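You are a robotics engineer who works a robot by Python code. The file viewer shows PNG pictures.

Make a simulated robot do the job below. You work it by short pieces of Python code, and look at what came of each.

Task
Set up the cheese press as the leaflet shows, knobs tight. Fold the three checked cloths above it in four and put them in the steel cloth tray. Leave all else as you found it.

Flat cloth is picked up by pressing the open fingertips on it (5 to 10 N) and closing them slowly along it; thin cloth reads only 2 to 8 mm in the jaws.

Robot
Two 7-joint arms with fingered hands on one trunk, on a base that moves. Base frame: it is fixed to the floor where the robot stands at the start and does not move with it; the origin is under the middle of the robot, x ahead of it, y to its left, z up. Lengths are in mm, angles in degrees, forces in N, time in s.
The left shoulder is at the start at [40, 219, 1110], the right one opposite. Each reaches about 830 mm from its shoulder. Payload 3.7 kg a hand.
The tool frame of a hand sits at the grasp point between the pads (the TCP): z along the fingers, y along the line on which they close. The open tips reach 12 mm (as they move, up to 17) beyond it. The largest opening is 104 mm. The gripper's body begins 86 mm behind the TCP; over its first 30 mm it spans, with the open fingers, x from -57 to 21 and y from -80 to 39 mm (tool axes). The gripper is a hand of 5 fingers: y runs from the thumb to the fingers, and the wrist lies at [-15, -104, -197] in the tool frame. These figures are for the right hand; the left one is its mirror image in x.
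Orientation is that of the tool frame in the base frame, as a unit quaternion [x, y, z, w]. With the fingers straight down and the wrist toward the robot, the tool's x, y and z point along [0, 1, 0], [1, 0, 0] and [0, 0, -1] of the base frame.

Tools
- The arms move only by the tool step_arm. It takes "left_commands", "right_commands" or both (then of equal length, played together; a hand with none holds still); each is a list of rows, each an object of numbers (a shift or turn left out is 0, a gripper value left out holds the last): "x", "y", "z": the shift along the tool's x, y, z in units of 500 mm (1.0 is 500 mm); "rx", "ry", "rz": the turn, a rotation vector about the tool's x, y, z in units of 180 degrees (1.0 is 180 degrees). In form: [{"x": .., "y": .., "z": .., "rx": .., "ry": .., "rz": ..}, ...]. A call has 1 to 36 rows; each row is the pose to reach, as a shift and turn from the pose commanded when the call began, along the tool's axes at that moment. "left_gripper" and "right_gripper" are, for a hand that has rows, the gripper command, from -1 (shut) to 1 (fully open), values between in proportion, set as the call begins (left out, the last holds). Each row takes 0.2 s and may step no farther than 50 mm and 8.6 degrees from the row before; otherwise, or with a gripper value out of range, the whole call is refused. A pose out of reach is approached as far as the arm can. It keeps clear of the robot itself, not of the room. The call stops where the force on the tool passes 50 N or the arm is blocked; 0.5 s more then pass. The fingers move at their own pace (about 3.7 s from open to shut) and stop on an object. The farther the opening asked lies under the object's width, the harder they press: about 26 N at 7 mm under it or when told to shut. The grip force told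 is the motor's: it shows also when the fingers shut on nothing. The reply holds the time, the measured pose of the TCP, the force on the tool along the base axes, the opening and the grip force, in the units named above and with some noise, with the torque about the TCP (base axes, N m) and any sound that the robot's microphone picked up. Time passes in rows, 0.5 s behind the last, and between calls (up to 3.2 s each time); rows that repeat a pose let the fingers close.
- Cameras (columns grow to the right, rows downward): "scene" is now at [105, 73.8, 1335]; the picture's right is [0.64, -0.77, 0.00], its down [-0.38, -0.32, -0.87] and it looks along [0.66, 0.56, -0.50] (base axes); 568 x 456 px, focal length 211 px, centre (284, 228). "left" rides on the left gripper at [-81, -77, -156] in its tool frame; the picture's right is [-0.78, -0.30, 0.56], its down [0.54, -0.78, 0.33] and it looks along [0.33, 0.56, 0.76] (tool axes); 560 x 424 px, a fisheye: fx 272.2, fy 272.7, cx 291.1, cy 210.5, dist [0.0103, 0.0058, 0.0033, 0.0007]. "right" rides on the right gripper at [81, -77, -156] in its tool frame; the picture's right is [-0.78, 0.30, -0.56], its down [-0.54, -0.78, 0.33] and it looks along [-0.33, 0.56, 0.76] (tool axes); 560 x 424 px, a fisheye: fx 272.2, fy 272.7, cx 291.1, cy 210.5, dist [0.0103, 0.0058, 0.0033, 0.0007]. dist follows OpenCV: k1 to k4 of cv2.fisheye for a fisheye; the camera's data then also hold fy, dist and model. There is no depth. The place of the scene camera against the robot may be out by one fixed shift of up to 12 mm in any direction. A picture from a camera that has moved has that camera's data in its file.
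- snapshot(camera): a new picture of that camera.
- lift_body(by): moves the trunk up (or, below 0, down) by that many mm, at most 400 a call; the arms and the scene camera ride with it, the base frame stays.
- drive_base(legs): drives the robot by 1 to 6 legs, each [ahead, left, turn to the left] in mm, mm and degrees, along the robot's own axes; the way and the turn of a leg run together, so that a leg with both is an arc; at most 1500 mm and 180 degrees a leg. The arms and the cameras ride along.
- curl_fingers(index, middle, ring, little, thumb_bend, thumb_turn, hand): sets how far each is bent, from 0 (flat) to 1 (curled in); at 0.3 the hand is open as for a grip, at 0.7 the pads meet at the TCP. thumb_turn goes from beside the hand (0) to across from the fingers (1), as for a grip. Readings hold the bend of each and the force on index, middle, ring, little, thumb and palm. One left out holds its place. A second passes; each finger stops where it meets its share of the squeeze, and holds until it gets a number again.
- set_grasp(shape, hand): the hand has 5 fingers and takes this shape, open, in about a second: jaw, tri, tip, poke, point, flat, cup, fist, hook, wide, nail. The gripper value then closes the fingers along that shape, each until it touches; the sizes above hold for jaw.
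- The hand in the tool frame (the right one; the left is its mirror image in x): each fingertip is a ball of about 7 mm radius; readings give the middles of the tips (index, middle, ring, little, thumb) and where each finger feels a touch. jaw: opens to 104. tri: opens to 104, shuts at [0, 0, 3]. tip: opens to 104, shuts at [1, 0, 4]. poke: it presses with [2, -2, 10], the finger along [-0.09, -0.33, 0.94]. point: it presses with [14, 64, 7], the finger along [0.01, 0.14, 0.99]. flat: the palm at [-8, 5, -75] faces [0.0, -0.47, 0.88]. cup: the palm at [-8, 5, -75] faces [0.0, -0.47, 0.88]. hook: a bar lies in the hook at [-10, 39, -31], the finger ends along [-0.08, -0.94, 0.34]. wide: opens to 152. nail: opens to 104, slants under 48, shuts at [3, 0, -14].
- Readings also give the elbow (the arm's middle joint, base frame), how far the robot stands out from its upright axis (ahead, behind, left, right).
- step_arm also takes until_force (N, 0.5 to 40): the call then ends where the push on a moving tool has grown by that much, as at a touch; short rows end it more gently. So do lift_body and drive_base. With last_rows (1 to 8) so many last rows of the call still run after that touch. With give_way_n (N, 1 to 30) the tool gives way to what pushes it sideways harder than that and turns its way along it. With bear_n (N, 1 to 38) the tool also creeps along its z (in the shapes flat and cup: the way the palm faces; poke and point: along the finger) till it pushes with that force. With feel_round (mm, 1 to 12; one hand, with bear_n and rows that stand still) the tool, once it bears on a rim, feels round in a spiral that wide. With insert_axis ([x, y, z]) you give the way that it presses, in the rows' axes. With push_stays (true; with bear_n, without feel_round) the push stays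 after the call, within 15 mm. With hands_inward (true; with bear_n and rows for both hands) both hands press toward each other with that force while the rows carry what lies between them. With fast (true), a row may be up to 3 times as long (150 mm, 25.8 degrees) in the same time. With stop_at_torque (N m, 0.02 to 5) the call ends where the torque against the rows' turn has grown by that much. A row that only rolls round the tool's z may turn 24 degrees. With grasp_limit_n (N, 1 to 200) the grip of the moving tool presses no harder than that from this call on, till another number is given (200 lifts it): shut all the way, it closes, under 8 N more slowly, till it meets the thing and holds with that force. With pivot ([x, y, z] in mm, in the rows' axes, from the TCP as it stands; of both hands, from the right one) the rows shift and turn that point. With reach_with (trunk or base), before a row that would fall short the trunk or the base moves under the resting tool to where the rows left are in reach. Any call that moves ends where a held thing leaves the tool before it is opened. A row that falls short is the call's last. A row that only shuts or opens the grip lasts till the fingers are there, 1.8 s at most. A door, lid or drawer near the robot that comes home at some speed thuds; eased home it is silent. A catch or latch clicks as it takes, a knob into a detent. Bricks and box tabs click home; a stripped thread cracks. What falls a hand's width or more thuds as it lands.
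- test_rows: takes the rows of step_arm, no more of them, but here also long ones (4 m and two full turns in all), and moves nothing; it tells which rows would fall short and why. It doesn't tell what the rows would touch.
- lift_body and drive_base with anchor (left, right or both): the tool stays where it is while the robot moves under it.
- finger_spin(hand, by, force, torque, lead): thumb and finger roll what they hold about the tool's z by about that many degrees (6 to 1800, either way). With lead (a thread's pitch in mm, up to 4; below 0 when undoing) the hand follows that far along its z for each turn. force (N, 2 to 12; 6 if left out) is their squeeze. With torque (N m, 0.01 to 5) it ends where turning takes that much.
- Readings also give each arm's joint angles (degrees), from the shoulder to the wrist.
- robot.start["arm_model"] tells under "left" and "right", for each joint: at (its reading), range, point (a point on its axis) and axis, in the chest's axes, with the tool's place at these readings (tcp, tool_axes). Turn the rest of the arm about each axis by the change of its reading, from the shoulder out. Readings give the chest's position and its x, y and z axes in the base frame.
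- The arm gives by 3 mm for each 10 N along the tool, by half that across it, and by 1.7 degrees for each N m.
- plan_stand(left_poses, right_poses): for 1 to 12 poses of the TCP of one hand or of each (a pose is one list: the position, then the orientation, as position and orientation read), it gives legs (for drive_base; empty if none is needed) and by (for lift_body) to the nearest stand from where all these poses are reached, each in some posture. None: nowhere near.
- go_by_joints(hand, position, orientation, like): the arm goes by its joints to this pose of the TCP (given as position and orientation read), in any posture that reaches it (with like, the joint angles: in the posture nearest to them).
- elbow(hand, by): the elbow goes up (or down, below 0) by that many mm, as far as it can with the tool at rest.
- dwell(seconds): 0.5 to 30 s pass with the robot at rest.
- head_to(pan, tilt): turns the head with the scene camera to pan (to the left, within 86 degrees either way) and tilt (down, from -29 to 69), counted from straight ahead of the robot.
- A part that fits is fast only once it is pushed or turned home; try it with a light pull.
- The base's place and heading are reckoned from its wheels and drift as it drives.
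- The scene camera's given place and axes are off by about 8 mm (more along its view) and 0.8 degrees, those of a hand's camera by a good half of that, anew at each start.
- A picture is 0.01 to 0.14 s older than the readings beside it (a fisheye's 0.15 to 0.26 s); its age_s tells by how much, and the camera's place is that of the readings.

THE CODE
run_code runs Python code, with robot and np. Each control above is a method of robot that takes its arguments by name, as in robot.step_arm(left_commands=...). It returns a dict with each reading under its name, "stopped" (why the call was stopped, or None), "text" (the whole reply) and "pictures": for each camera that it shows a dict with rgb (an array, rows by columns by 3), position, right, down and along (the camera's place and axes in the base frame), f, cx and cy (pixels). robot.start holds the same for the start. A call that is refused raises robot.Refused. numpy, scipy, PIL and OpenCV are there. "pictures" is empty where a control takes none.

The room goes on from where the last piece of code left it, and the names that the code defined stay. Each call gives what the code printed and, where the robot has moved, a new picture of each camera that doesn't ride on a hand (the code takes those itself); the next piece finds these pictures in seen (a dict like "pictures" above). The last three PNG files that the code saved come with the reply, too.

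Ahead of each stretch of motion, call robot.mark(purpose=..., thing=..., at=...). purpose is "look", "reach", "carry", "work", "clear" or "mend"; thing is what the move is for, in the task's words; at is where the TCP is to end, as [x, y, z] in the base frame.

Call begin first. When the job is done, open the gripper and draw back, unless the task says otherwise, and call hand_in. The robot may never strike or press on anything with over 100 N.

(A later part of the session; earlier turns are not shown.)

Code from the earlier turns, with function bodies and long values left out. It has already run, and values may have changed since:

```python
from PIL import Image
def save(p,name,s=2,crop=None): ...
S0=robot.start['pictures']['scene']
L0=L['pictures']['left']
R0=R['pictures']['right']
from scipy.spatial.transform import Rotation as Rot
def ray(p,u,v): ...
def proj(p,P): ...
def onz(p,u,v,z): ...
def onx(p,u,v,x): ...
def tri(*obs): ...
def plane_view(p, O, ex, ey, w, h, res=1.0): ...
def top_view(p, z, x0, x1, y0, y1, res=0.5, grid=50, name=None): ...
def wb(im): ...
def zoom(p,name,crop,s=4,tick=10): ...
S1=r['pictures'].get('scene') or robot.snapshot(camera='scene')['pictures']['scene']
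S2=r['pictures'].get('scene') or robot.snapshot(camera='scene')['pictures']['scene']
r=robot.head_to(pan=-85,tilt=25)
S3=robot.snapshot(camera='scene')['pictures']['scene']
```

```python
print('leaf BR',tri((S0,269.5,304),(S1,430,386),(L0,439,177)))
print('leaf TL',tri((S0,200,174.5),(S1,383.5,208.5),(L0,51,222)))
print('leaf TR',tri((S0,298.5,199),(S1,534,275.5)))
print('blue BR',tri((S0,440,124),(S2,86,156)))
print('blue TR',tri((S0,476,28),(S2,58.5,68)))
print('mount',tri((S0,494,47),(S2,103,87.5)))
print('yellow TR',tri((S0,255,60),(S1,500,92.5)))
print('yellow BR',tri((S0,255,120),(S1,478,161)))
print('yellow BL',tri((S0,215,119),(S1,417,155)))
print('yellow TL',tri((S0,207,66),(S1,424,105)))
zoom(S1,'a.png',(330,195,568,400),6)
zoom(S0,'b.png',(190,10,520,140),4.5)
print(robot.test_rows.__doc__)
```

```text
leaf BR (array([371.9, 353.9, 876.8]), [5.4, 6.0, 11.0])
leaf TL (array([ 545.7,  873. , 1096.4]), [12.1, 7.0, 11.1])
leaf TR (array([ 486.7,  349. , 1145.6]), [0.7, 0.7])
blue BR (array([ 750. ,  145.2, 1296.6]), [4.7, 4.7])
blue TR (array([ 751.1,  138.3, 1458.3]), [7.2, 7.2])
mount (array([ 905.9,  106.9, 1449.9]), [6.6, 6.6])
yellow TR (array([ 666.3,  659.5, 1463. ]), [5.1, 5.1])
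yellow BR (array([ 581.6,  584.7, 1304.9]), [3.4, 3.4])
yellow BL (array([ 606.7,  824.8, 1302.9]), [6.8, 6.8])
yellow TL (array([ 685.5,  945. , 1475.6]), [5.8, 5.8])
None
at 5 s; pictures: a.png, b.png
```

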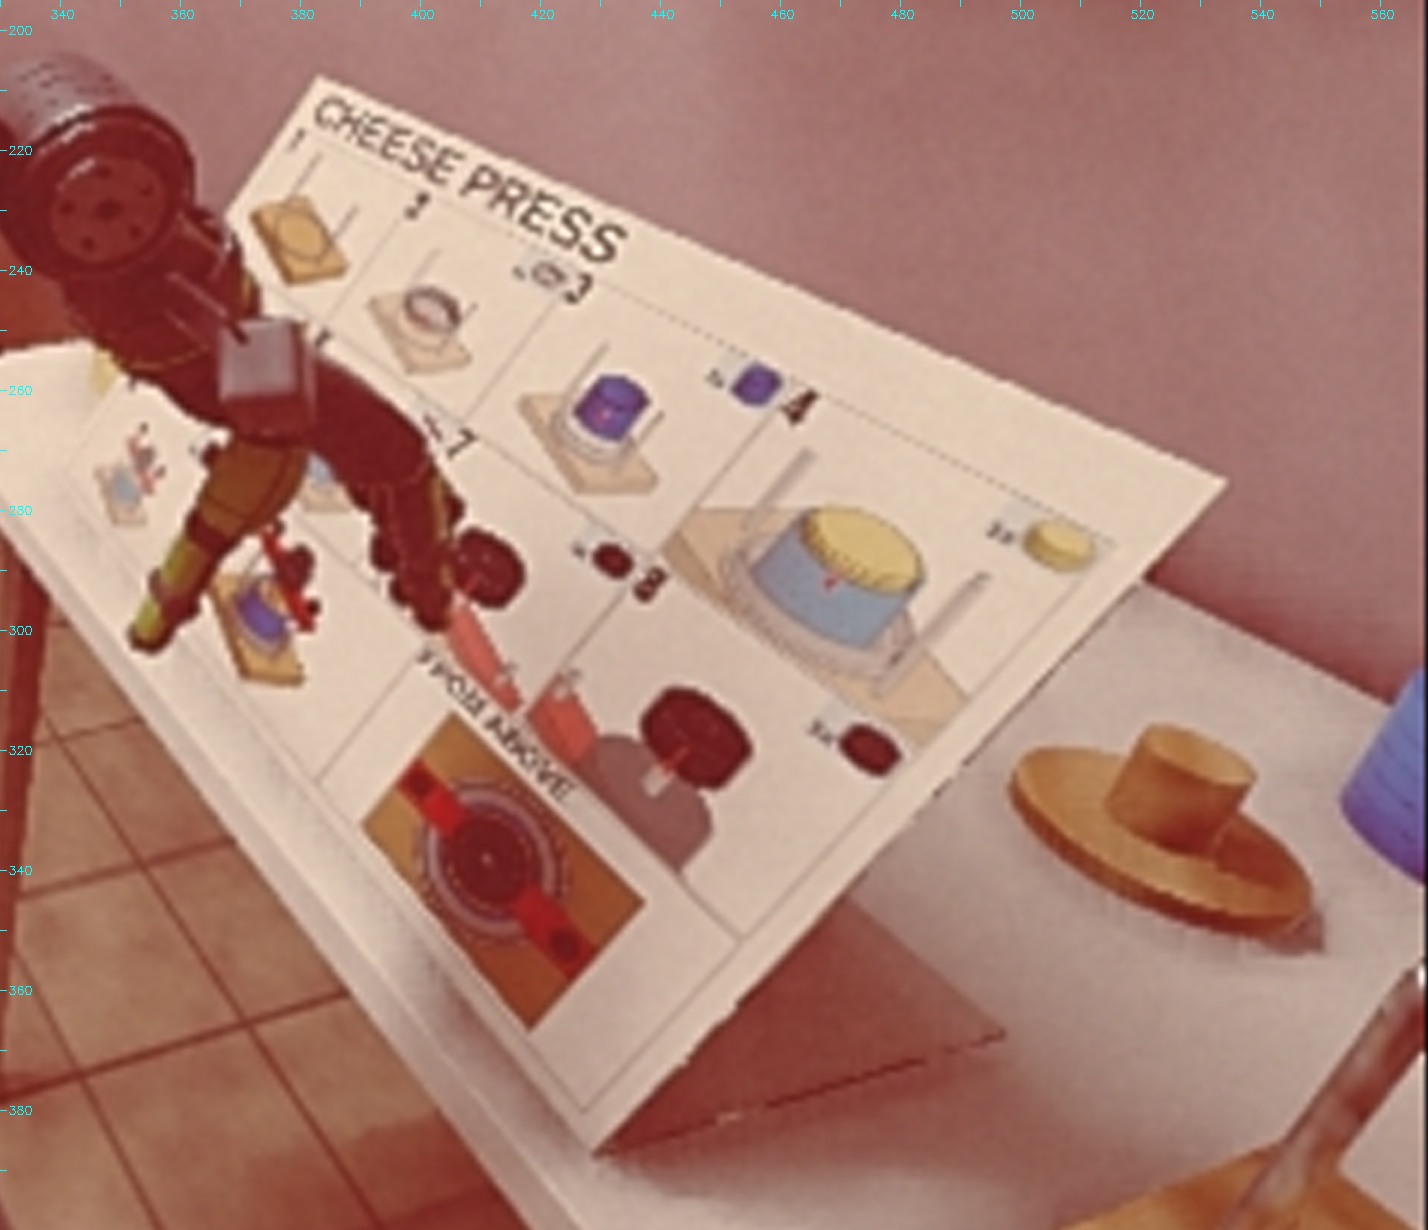

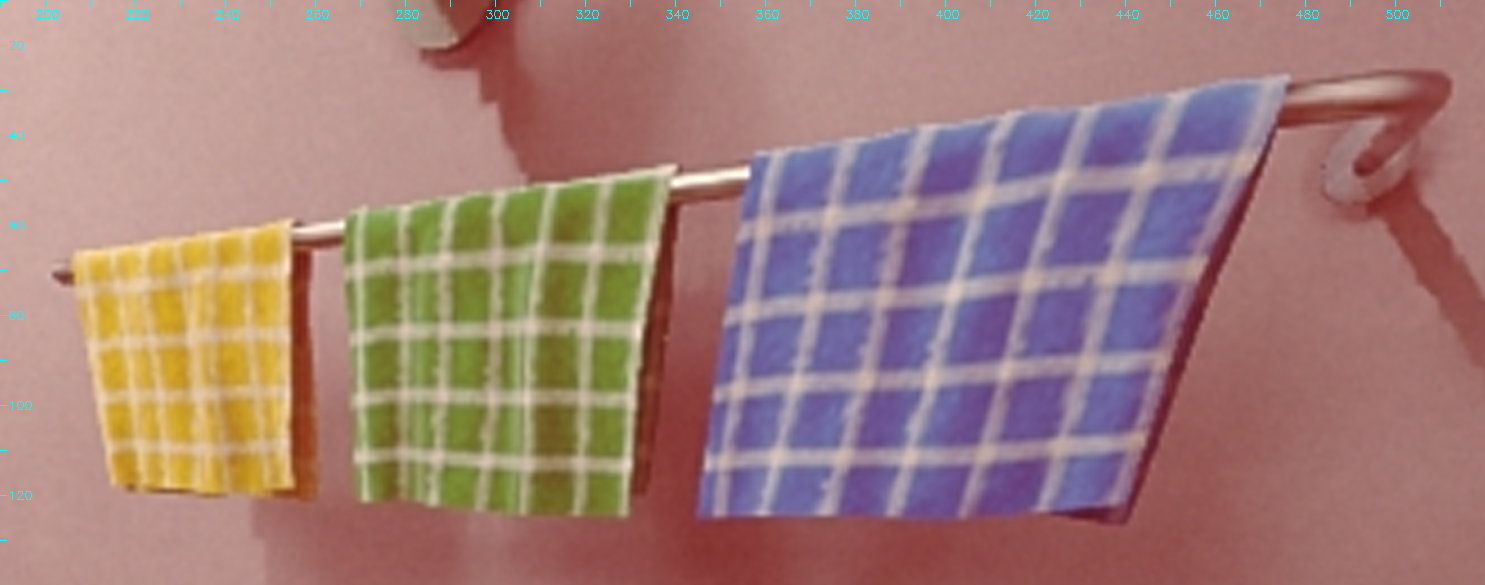

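```python
from scipy.spatial.transform import Slerp
from scipy.interpolate import PchipInterpolator
ST=dict(robot.start); ST.update({k:v for k,v in r.items() if k not in('pictures',)})
def upd(r):
    for k,v in r.items():
        if k!='pictures': ST[k]=v
    return r
def pose(h):
    return np.array(ST[h+'_position'],float), Rot.from_quat(ST[h+'_orientation'])
R_DOWN=Rot.from_matrix(np.array([[0,1,0],[1,0,0],[0,0,-1]],float).T)
def ori(yaw=0,pitch=0,roll=0):
    # yaw about base z (left +); pitch>0 swings the fingers forward (toward tool +y); roll about tool y
    return Rot.from_euler('z',yaw,degrees=True)*R_DOWN*Rot.from_euler('x',-pitch,degrees=True)*Rot.from_euler('y',roll,degrees=True)
def row(p0,R0_,p,R):
    d=R0_.inv().apply(np.array(p,float)-p0)/500.; rv=(R0_.inv()*R).as_rotvec()/np.pi
    return dict(x=float(d[0]),y=float(d[1]),z=float(d[2]),rx=float(rv[0]),ry=float(rv[1]),rz=float(rv[2]))
def path(p0,R0_,wps,step=40,ang=7.5,n=None,ease=True):
    P=[np.array(p0,float)];Rs=[R0_]
    for w in wps:
        P.append(np.array(w[0],float)); Rs.append(w[1] if w[1] is not None else Rs[-1])
    c=[0]
    for i in range(1,len(P)):
        c.append(c[-1]+max(np.linalg.norm(P[i]-P[i-1])/step,np.degrees((Rs[i-1].inv()*Rs[i]).magnitude())/ang,1e-3))
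    c=np.array(c); P=np.array(P)
    f=PchipInterpolator(c,P,axis=0) if len(P)>2 else (lambda t:P[0]+(P[1]-P[0])*(np.asarray(t)[:,None]/c[-1]))
    sl=Slerp(c,Rot.concatenate(Rs))
    N=n or max(1,int(np.ceil(c[-1]))+(1 if ease and c[-1]>2 else 0))
    while True:
        if ease and N>2:
            w=np.ones(N); w[0]=w[-1]=0.5
        else: w=np.ones(N)
        t=np.clip(np.cumsum(w)/w.sum()*c[-1],0,c[-1])
        pp=f(t); rr=sl(t)
        dp=np.linalg.norm(np.diff(np.vstack([p0,pp]),axis=0),axis=1).max()
        if dp<=49 or n: break
        N+=1
    return [(pp[i],rr[i]) for i in range(N)]
def brief(r,hs=('left','right')):
    print('t',r.get('clock'),'stopped:',r.get('stopped'))
    for h in hs:
        R=Rot.from_quat(r[h+'_orientation']).as_matrix()
        print(h,'p',r[h+'_position'],'y',R[:,1].round(2),'z',R[:,2].round(2),'F',r[h+'_contact_force'],'T',r[h+'_torque'],'w',r[h+'_grip_width'],'gf',r[h+'_gripper_force'],'ff',r.get(h+'_finger forces'),'q',r[h+'_joint angles'],'el',r[h+'_elbow'])
    known=('clock','left_','right_','trunk travel','robot x','stands out','chest ','head pan')
    for l in r['text'].split('\n'):
        if l.strip() and not l.startswith(known): print('  >>',l)
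def mk(left=None,right=None,step=40,ang=7.5,ease=True,hold=0):
    W={h:w for h,w in(('left',left),('right',right)) if w}
    ps={h:path(*pose(h),w,step,ang,ease=ease) for h,w in W.items()}
    N=max(len(v) for v in ps.values())
    for h in ps:
        if len(ps[h])<N: ps[h]=path(*pose(h),W[h],step,ang,n=N,ease=ease)
        ps[h]+= [ps[h][-1]]*hold
    return ps
def test(left=None,right=None,**k):
    ps=mk(left,right,**k); a={}
    for h,v in ps.items():
        if len(v)>36: v=[v[int(round(i))] for i in np.linspace(0,len(v)-1,36)]
        a[h+'_commands']=[row(*pose(h),*q) for q in v]
    t=robot.test_rows(**a); print(len(list(ps.values())[0]),'rows:',t['text']); return t
def go(left=None,right=None,lg=None,rg=None,step=40,ang=7.5,ease=True,hold=0,quiet=False,**kw):
    ps=mk(left,right,step,ang,ease,hold); N=len(list(ps.values())[0]); base={h:pose(h) for h in ps}
    for i0 in range(0,N,36):
        a={h+'_commands':[row(*base[h],*q) for q in v[i0:i0+36]] for h,v in ps.items()}
        if i0==0:
            if lg is not None: a['left_gripper']=lg
            if rg is not None: a['right_gripper']=rg
        r=upd(robot.step_arm(**a,**kw))
        if r['stopped']: break
        base={h:v[min(i0+35,N-1)] for h,v in ps.items()}
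    if not quiet: brief(r,tuple(ps))
    return r
def snap(c): return robot.snapshot(camera=c)['pictures'][c]
def gv(w): return float(np.clip(w/52.-1,-1,1))
print(ori(0,30).as_matrix().round(2))
test(left=[([315,490,1120],ori(10)),([380,495,1250],ori(30)),([470,510,1280],ori(45))])
for z in (150,250,350): print(onz(R0,125,340,z).round(),onz(R0,200,410,z).round(),onz(R0,45,395,z).round())
```

```text
[[ 0.    0.87  0.5 ]
 [ 1.    0.    0.  ]
 [ 0.    0.5  -0.87]]
11 rows: every row is in reach
left fingertips at the last pose, as now bent (base frame): [[515.0, 546.0, 1278.0], [503.0, 558.0, 1277.0], [492.0, 571.0, 1282.0], [479.0, 579.0, 1301.0], [428.0, 467.0, 1279.0]]
[260.  92. 150.] [ 132. -242.  150.] [-46. 259. 150.]
[269.  97. 250.] [ 154. -204.  250.] [ -6. 246. 250.]
[277. 101. 350.] [ 175. -165.  350.] [ 33. 234. 350.]
at 5 s; pictures: scene
```

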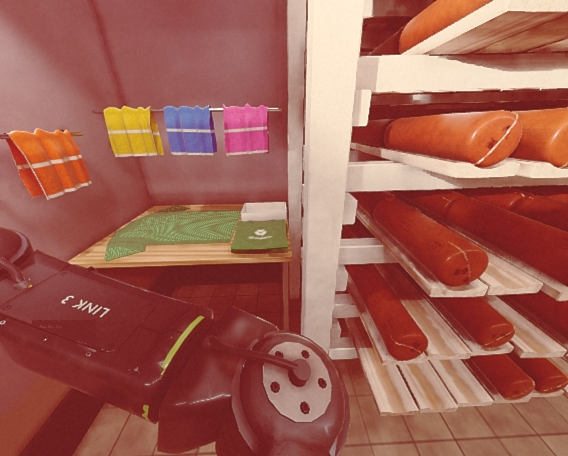

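```python
robot.mark(purpose="look",thing="leaflet and the parts behind it",at=[470,510,1280])
upd(robot.head_to(pan=45,tilt=30))
go(left=[([312,490,1120],ori(10)),([380,495,1250],ori(30)),([470,510,1280],ori(45))])
L1=snap('left'); S4=snap('scene')
save(L1,'l.png',2.5); zoom(S4,'s.png',(190,150,350,320),8)
```

```text
t 10.7 stopped: None
left p [468.3, 510.4, 1280.8] y [0.71 0.71 0.  ] z [ 0. -0. -1.] F [0.0, -0.2, 0.4] T [0.02, 0.03, 0.02] w 103.7 gf 0.1 ff [0.0, 0.0, 0.0, 0.0, 0.0, 0.0] q [-15.6, 139.4, 27.7, 58.7, 107.1, -86.3, 38.0] el [123.8, 419.2, 1343.1]
  >> left joints allow a turn about the tool's z of: [70.0, -50.0]
at 11 s; pictures: scene, l.png, s.png
```

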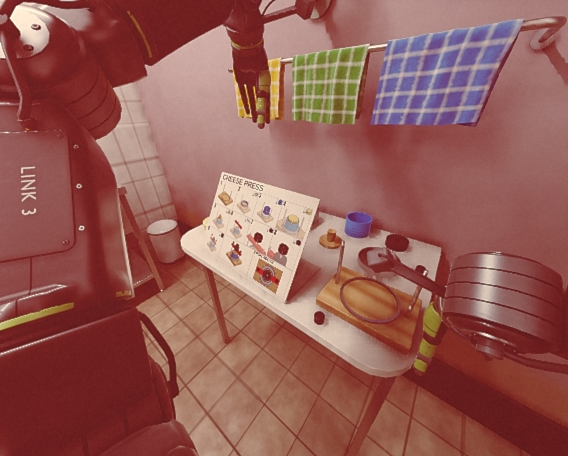

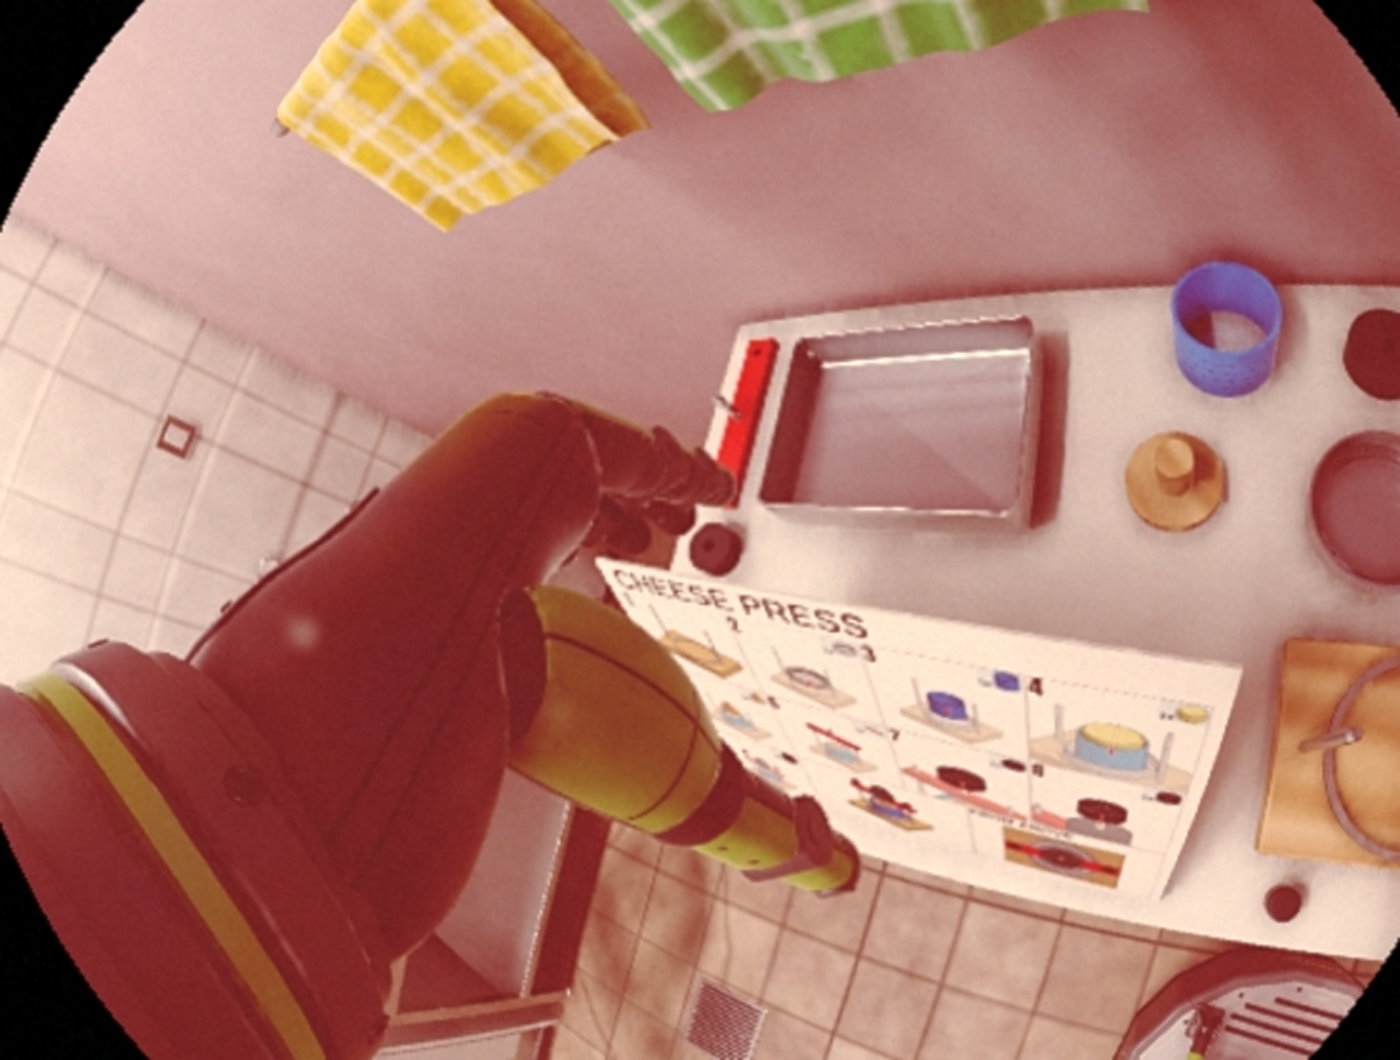

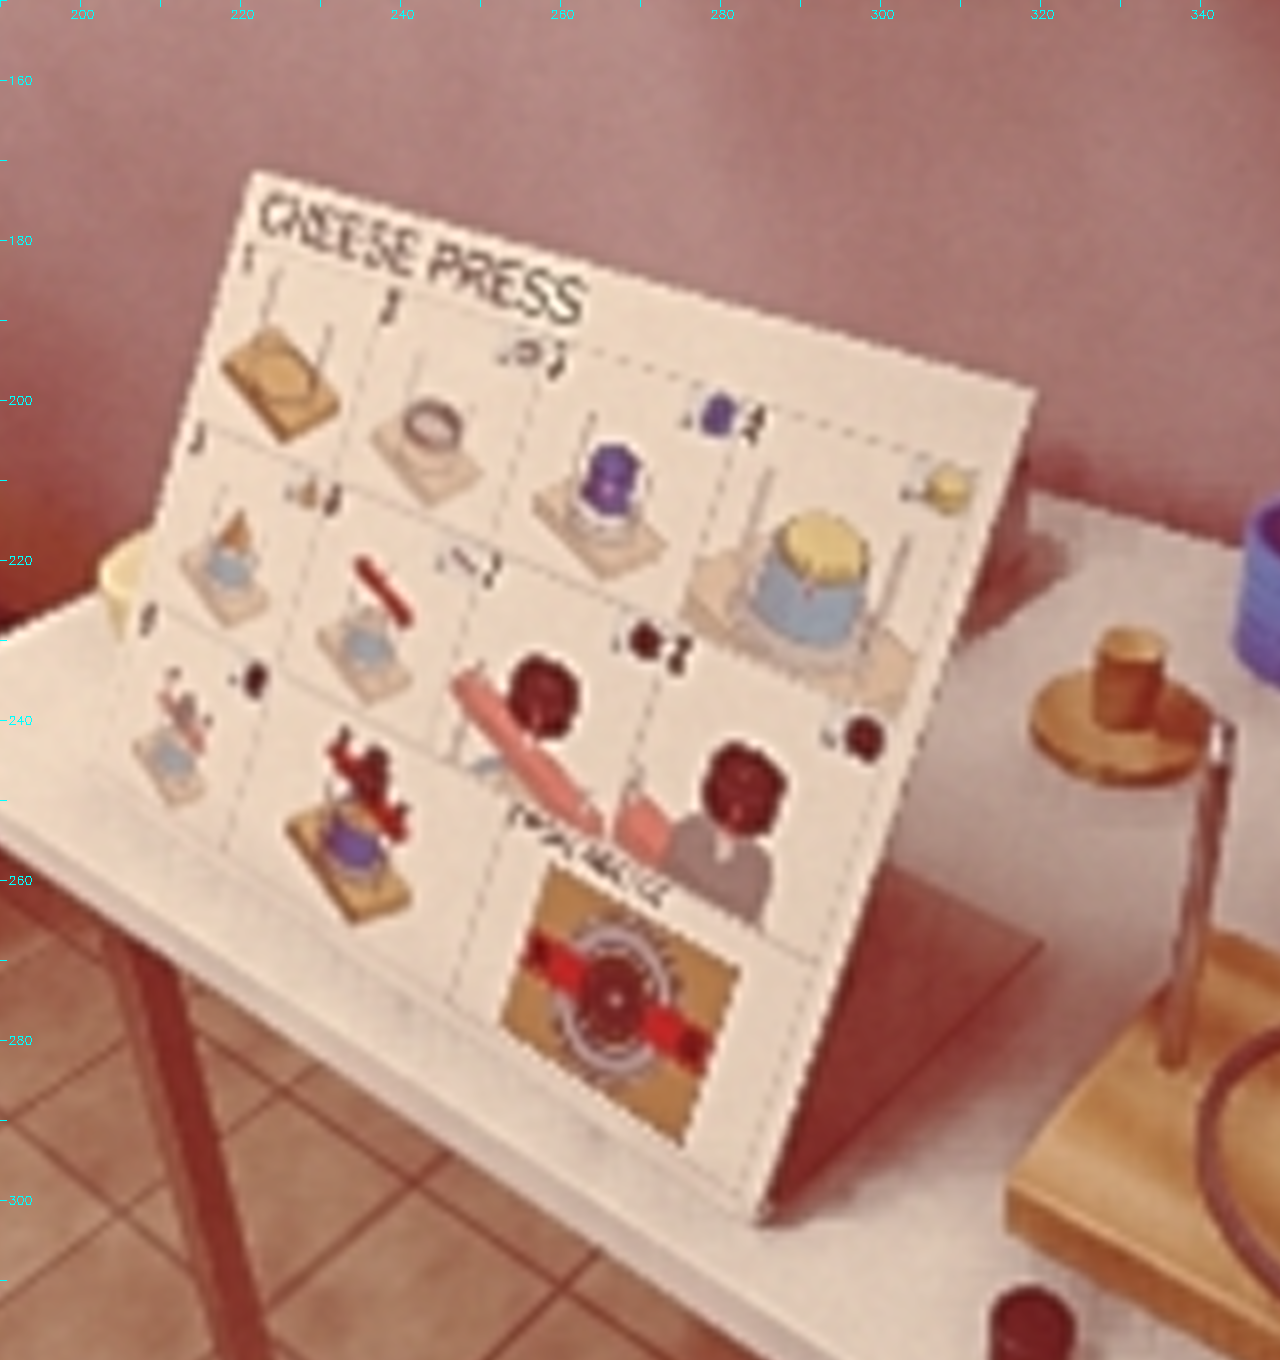

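```python
a=top_view(L1,860,250,1050,0,1150,res=0.8,grid=50,name='a.png')
zoom(L1,'b.png',(260,100,560,270),5)
zoom(S4,'c.png',(300,200,460,390),7)
```

```text
at 11 s; pictures: a.png, b.png, c.png
```

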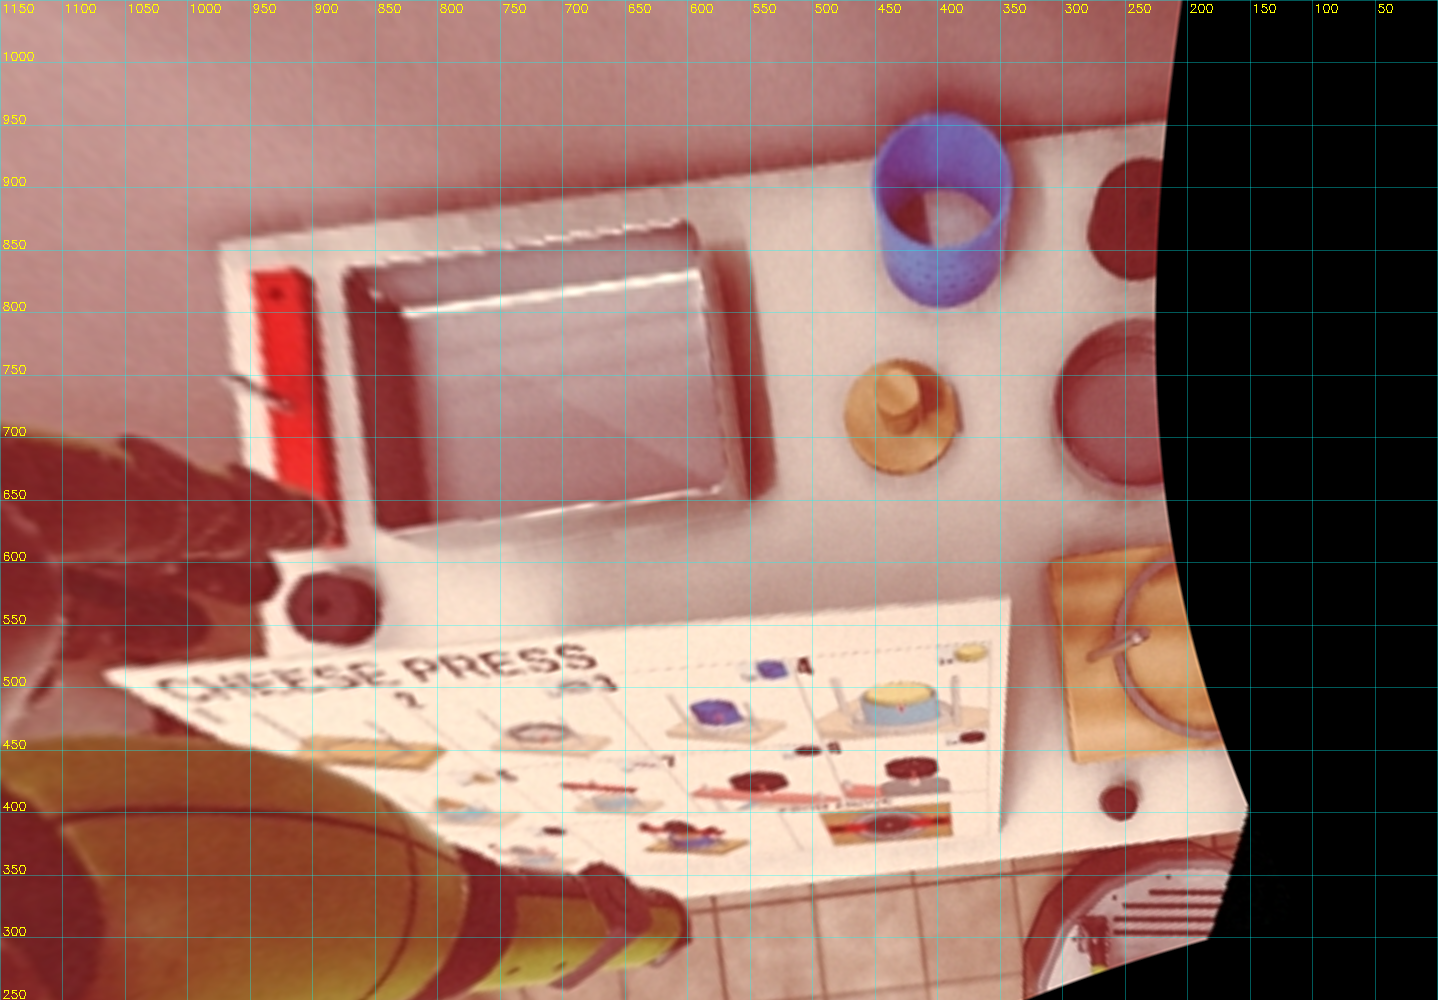

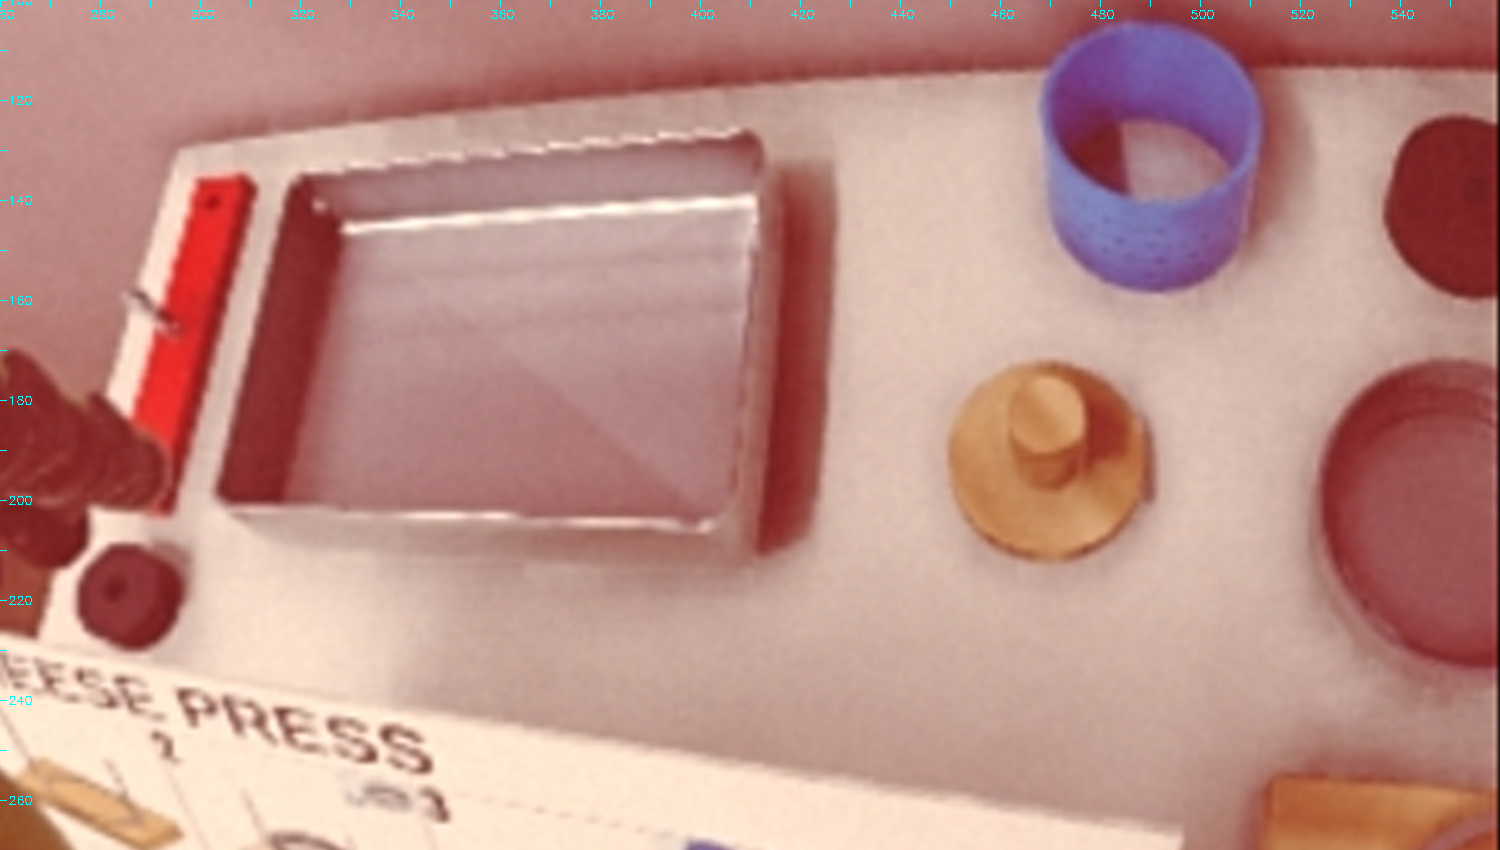

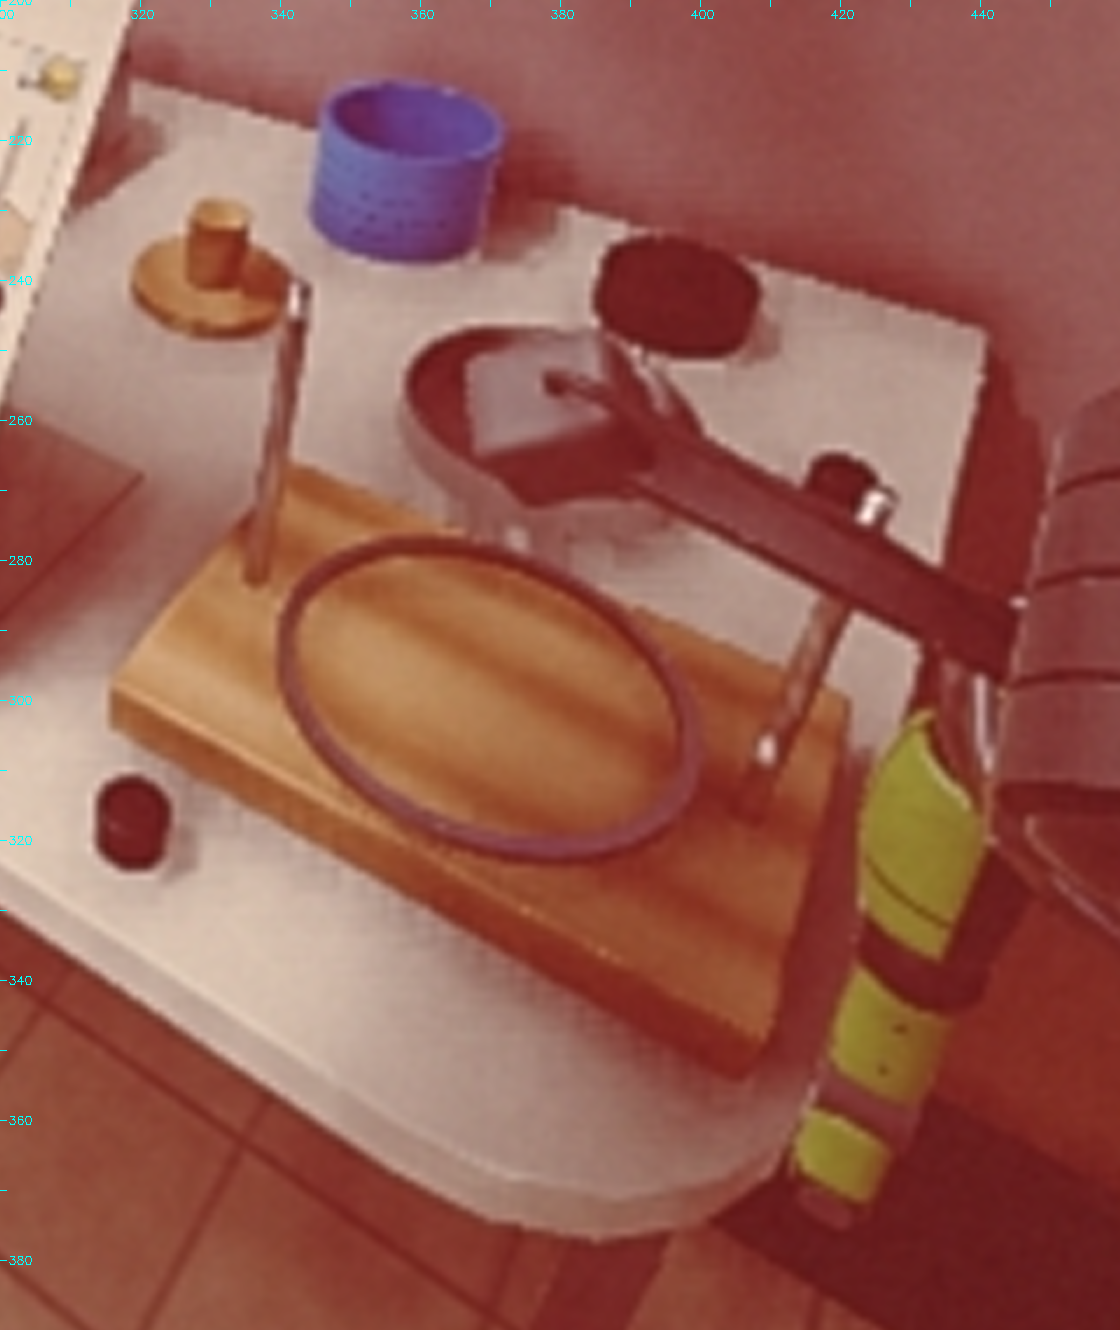

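```python
zoom(R0,'a.png',(30,0,330,240),5)
zoom(L1,'b.png',(440,230,560,390),7)
zoom(L0,'c.png',(330,0,560,200),6)
print(onz(S0,214,349,0),onz(S4,227,342,0),onz(S1,328,379,0))
```

```text
[414.96652919 912.93284488   0.        ] [415.14171291 920.66149705   0.        ] [ 4.22732516e+02  9.22608040e+02 -2.27373675e-13]
at 11 s; pictures: a.png, b.png, c.png
```

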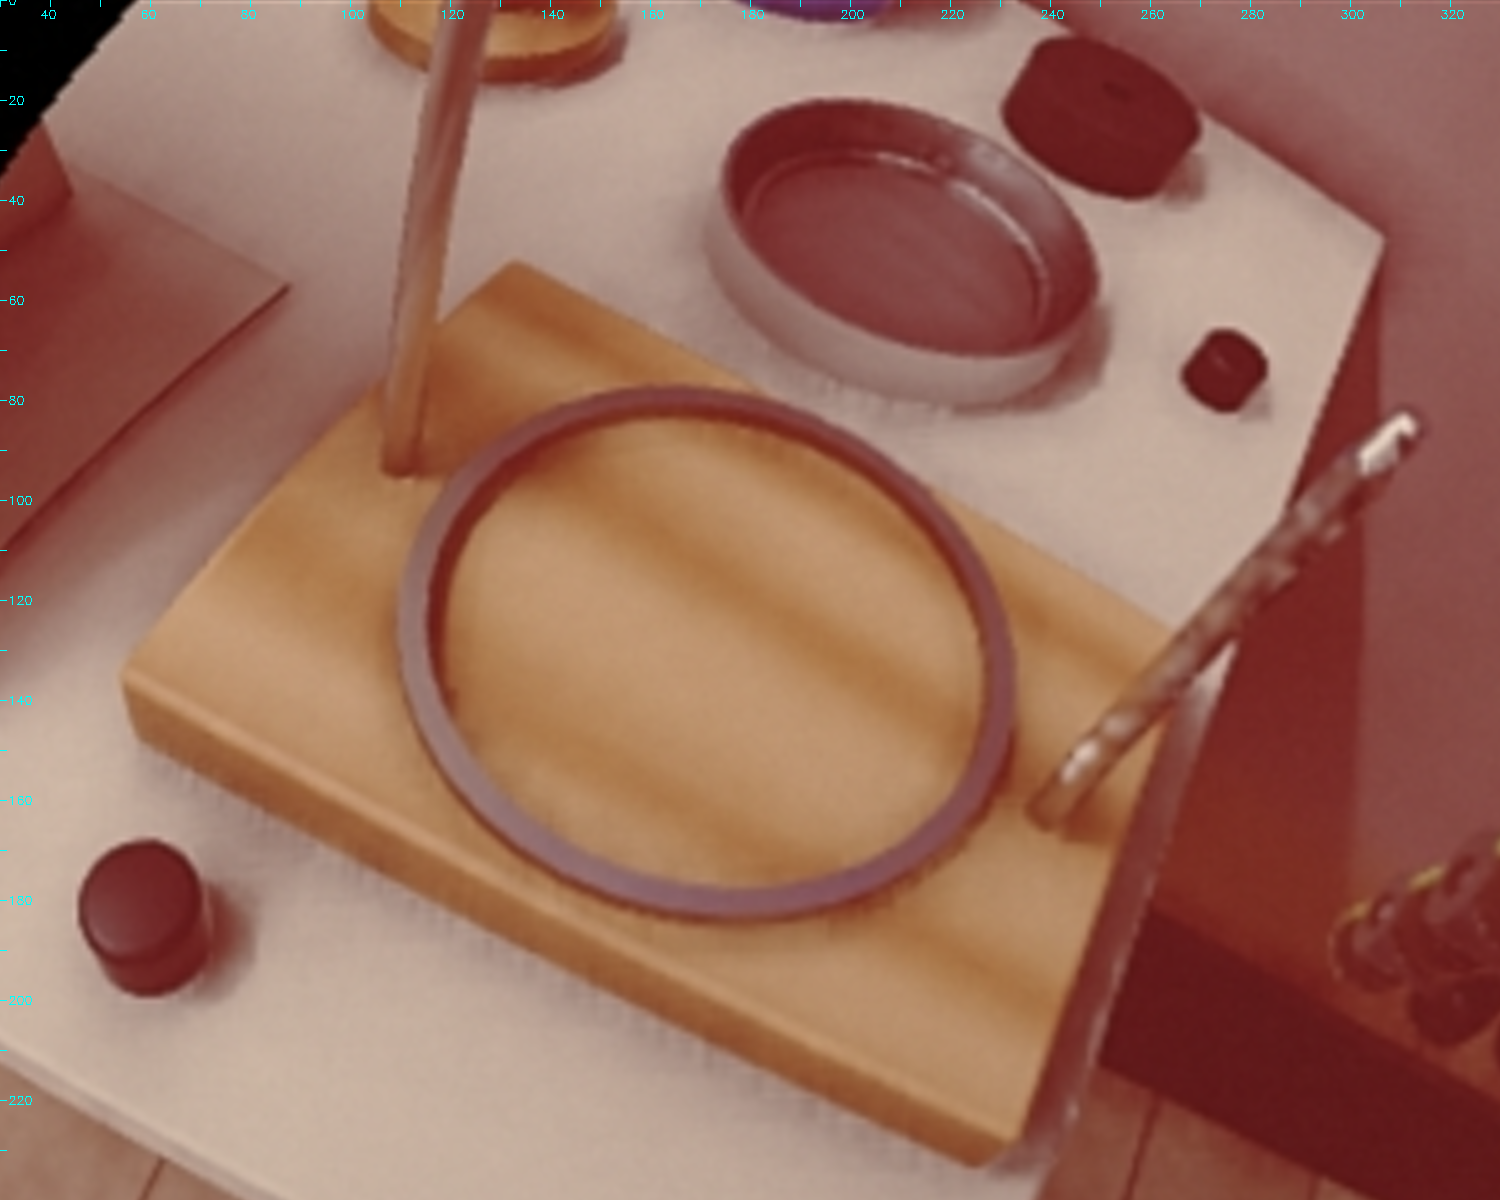

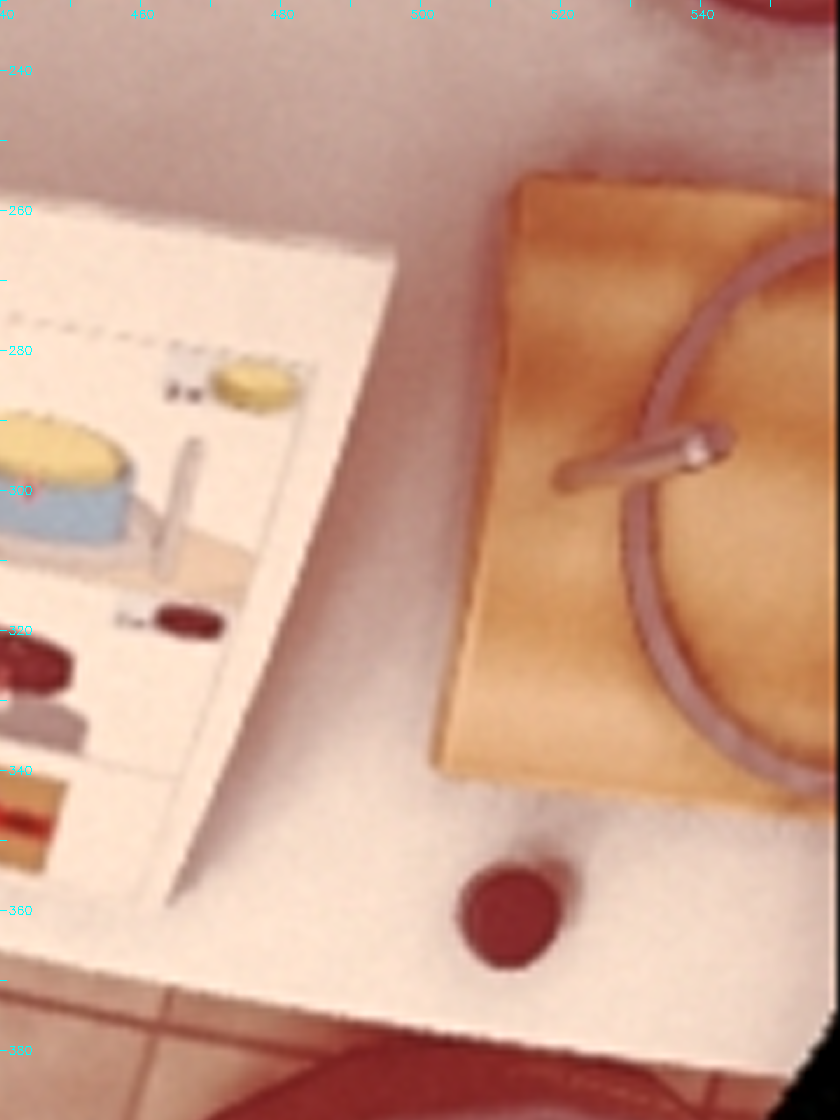

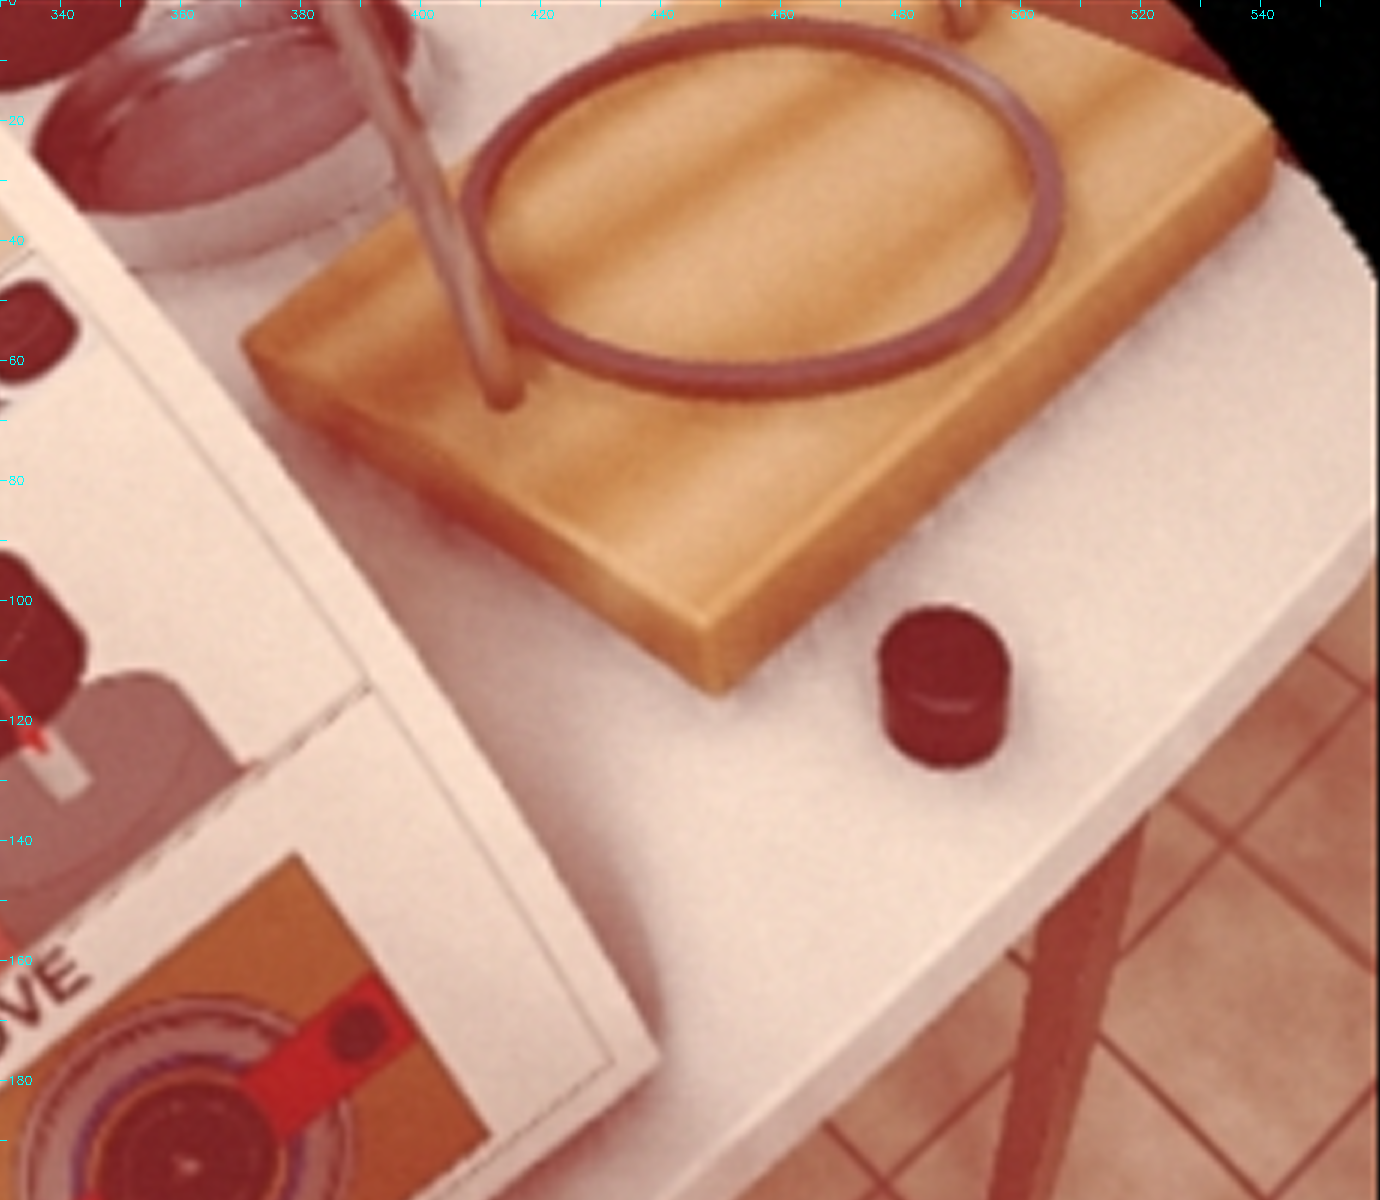

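```python
from scipy.optimize import least_squares
CAL={'scene':np.zeros(6),'left':np.zeros(6),'right':np.zeros(6)}
def adj(p,c,extra=None):
    q=dict(p); M=np.array([p['right'],p['down'],p['along']]).T
    U,_,Vt=np.linalg.svd(M); M=U@Vt
    pos=np.array(p['position'])+M@c[:3]; M=M@Rot.from_rotvec(np.radians(c[3:])).as_matrix()
    if extra is not None:
        pos=pos+extra[:3]; M=Rot.from_rotvec(np.radians(extra[3:])).as_matrix()@M
    q['position']=pos; q['right'],q['down'],q['along']=M.T
    return q
PIC={'S0':('scene',S0),'S1':('scene',S1),'S2':('scene',S2),'S4':('scene',S4),'L0':('left',L0),'L1':('left',L1),'R0':('right',R0)}
OBS={
'FLt':{'R0':(54.8,136),'L1':(502.4,339.7),'L0':(448.2,104.2),'S4':(315.9,298.3)},
'FLb':{'R0':(57,147.6),'L0':(449.7,116.2),'S4':(315.9,303.1)},
'BLt':{'R0':(133.4,52),'L1':(513.9,255.3),'L0':(370.2,57),'S4':(342.1,266)},
'FRt':{'R0':(232,228),'L0':(542,20),'S4':(409.3,348.6)},
'rodLf':{'R0':(110.2,93),'L1':(521.1,298.3),'L0':(414,65.8),'S4':(336.6,282.6)},
'rodRf':{'R0':(240,162.4),'L0':(490.3,4.7),'S4':(407.4,316)},
'rodLt':{'L1':(541.7,293.3),'S4':(342.7,241.1)},
'rodRt':{'R0':(311,85.6),'S4':(425.9,271)},
'knob1':{'R0':(58,180),'L1':(512.6,361.4),'L0':(487.3,109.5),'S4':(319,314.7)},
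'w1':{'R0':(253.4,18),'L1':(555,137.4)},
'peg':{'L1':(469.4,183),'S4':(331.4,230.4)},
'mould':{'L1':(490.2,123),'S4':(359,217.3)},
'tabBR':{'R0':(307,47.6),'S4':(441,247.1)},
'stand':{'R0':(88.2,57),'S4':(320.4,267.6),'S1':(497.5,367.3)},
'leafBR':{'L1':(464,359.3),'L0':(440,176.3),'S4':(285.6,302.8),'S1':(429,387.3)},
'leafTR':{'L1':(496.9,266.4),'S4':(319.6,199),'S1':(534.5,275.3)},
'leafTL':{'L1':(238,223.5),'S4':(221.8,171.4),'S1':(383,207.5),'L0':(51,222)},
}
def bundle(PIC,OBS,verbose=True,fix=None):
    names=list(OBS); cams=['scene','left','right']; pics=list(PIC)
    X0=np.array([tri(*[(PIC[k][1],*uv) for k,uv in OBS[n].items()])[0] for n in names])
    def unpack(x):
        c={k:x[6*i:6*i+6] for i,k in enumerate(cams)}
        e={k:x[18+6*i:24+6*i] for i,k in enumerate(pics)}
        return c,e,x[18+6*len(pics):].reshape(-1,3)
    def res(x):
        c,e,X=unpack(x); A={k:adj(PIC[k][1],c[PIC[k][0]],e[k]) for k in pics}; r=[]
        for i,n in enumerate(names):
            for k,uv in OBS[n].items(): r+=list((proj(A[k],X[i])-uv)/0.6)
        r+=list(c['scene']/[8,8,10,.7,.7,.7])+list(c['left']/[3,3,4,.4,.4,.4])+list(c['right']/[3,3,4,.4,.4,.4])
        for k in pics: r+=list(e[k]/([1,1,1,.1,.1,.1] if PIC[k][0]=='scene' else [2,2,2,.25,.25,.25]))
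        if fix: r+=fix(dict(zip(names,X)))
        return np.nan_to_num(np.array(r),nan=100)
    s=least_squares(res,np.concatenate([np.zeros(18+6*len(pics)),X0.ravel()]),loss='soft_l1',f_scale=2)
    c,e,X=unpack(s.x); A={k:adj(PIC[k][1],c[PIC[k][0]],e[k]) for k in pics}
    if verbose:
        for k in cams: print(k,c[k].round(2))
        for k in pics: print(k,e[k].round(2))
        for i,n in enumerate(names): print(n,X[i].round(1),{k:float(np.linalg.norm(proj(A[k],X[i])-uv).round(1)) for k,uv in OBS[n].items()})
    return c,A,dict(zip(names,X))
fx=lambda X:[(X['FLt'][2]-X[k][2])/0.7 for k in('BLt','FRt','rodLf','rodRf')]+[(X['rodLt'][i]-X['rodLf'][i])/.7 for i in(0,1)]+[(X['rodRt'][i]-X['rodRf'][i])/.7 for i in(0,1)]+[(X['rodRt'][2]-X['rodLt'][2])/.7,(X['FLb'][2]-X['tabBR'][2])/1]
CAL,A,X=bundle(PIC,OBS,fix=fx)
im=plane_view(A['L0'],X['leafTL'],(X['leafTR']-X['leafTL'])/np.linalg.norm(X['leafTR']-X['leafTL']),(X['leafBR']-X['leafTR'])/np.linalg.norm(X['leafBR']-X['leafTR']),np.linalg.norm(X['leafTR']-X['leafTL']),np.linalg.norm(X['leafBR']-X['leafTR']),0.35)
Image.fromarray(im).save('a.png')
```

```text
scene [ 8.23 11.21  9.7  -0.63 -0.4   0.88]
left [-2.67 -1.23  0.8  -0.22 -0.54 -0.1 ]
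right [ 0.57  4.21 -2.6  -0.54 -0.17 -0.01]
S0 [ 0.  0.  0.  0.  0. -0.]
S1 [ 0.03 -0.09 -0.05 -0.02 -0.01  0.01]
S2 [ 0.  0. -0. -0. -0.  0.]
S4 [ 0.12  0.01 -0.13  0.02  0.02 -0.01]
L0 [ 0.27  0.9   0.98  0.24 -0.16  0.3 ]
L1 [ 0.6   0.23 -0.32 -0.13  0.02 -0.13]
R0 [-1.56 -0.83  0.09 -0.    0.18 -0.07]
FLt [439.5 295.5 869.3] {'R0': 0.2, 'L1': 0.9, 'L0': 0.3, 'S4': 0.7}
FLb [439.2 296.1 846.3] {'R0': 0.4, 'L0': 0.2, 'S4': 0.5}
BLt [599.9 316.8 868.9] {'R0': 0.8, 'L1': 1.0, 'L0': 0.6, 'S4': 0.7}
FRt [467.3  73.7 868.8] {'R0': 0.4, 'L0': 0.5, 'S4': 1.0}
rodLf [523.4 285.5 870. ] {'R0': 0.2, 'L1': 0.5, 'L0': 0.9, 'S4': 0.3}
rodRf [547.4 102.8 869.8] {'R0': 0.2, 'L0': 0.8, 'S4': 0.3}
rodLt [ 523.2  285.6 1015.2] {'L1': 0.3, 'S4': 0.5}
rodRt [ 547.3  103.4 1015. ] {'R0': 0.2, 'S4': 0.6}
knob1 [406.5 260.5 862.3] {'R0': 0.3, 'L1': 0.2, 'L0': 0.2, 'S4': 0.3}
w1 [874.7 245.5 871. ] {'R0': 0.2, 'L1': 0.3}
peg [717.8 437.1 898.2] {'L1': 0.1, 'S4': 0.2}
mould [862.4 403.3 910.8] {'L1': 0.1, 'S4': 0.1}
tabBR [970.3 117.2 846.3] {'R0': 0.0, 'S4': 0.1}
stand [568.  372.8 846.2] {'R0': 0.2, 'S4': 0.4, 'S1': 0.3}
leafBR [380.5 356.4 846.3] {'L1': 1.0, 'L0': 0.7, 'S4': 1.1, 'S1': 0.4}
leafTR [ 529.4  370.2 1104.8] {'L1': 0.1, 'S4': 0.4, 'S1': 0.0}
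leafTL [ 491.8  786.7 1106.6] {'L1': 0.3, 'S4': 0.1, 'S1': 0.1, 'L0': 0.3}
at 11 s; pictures: a.png
```

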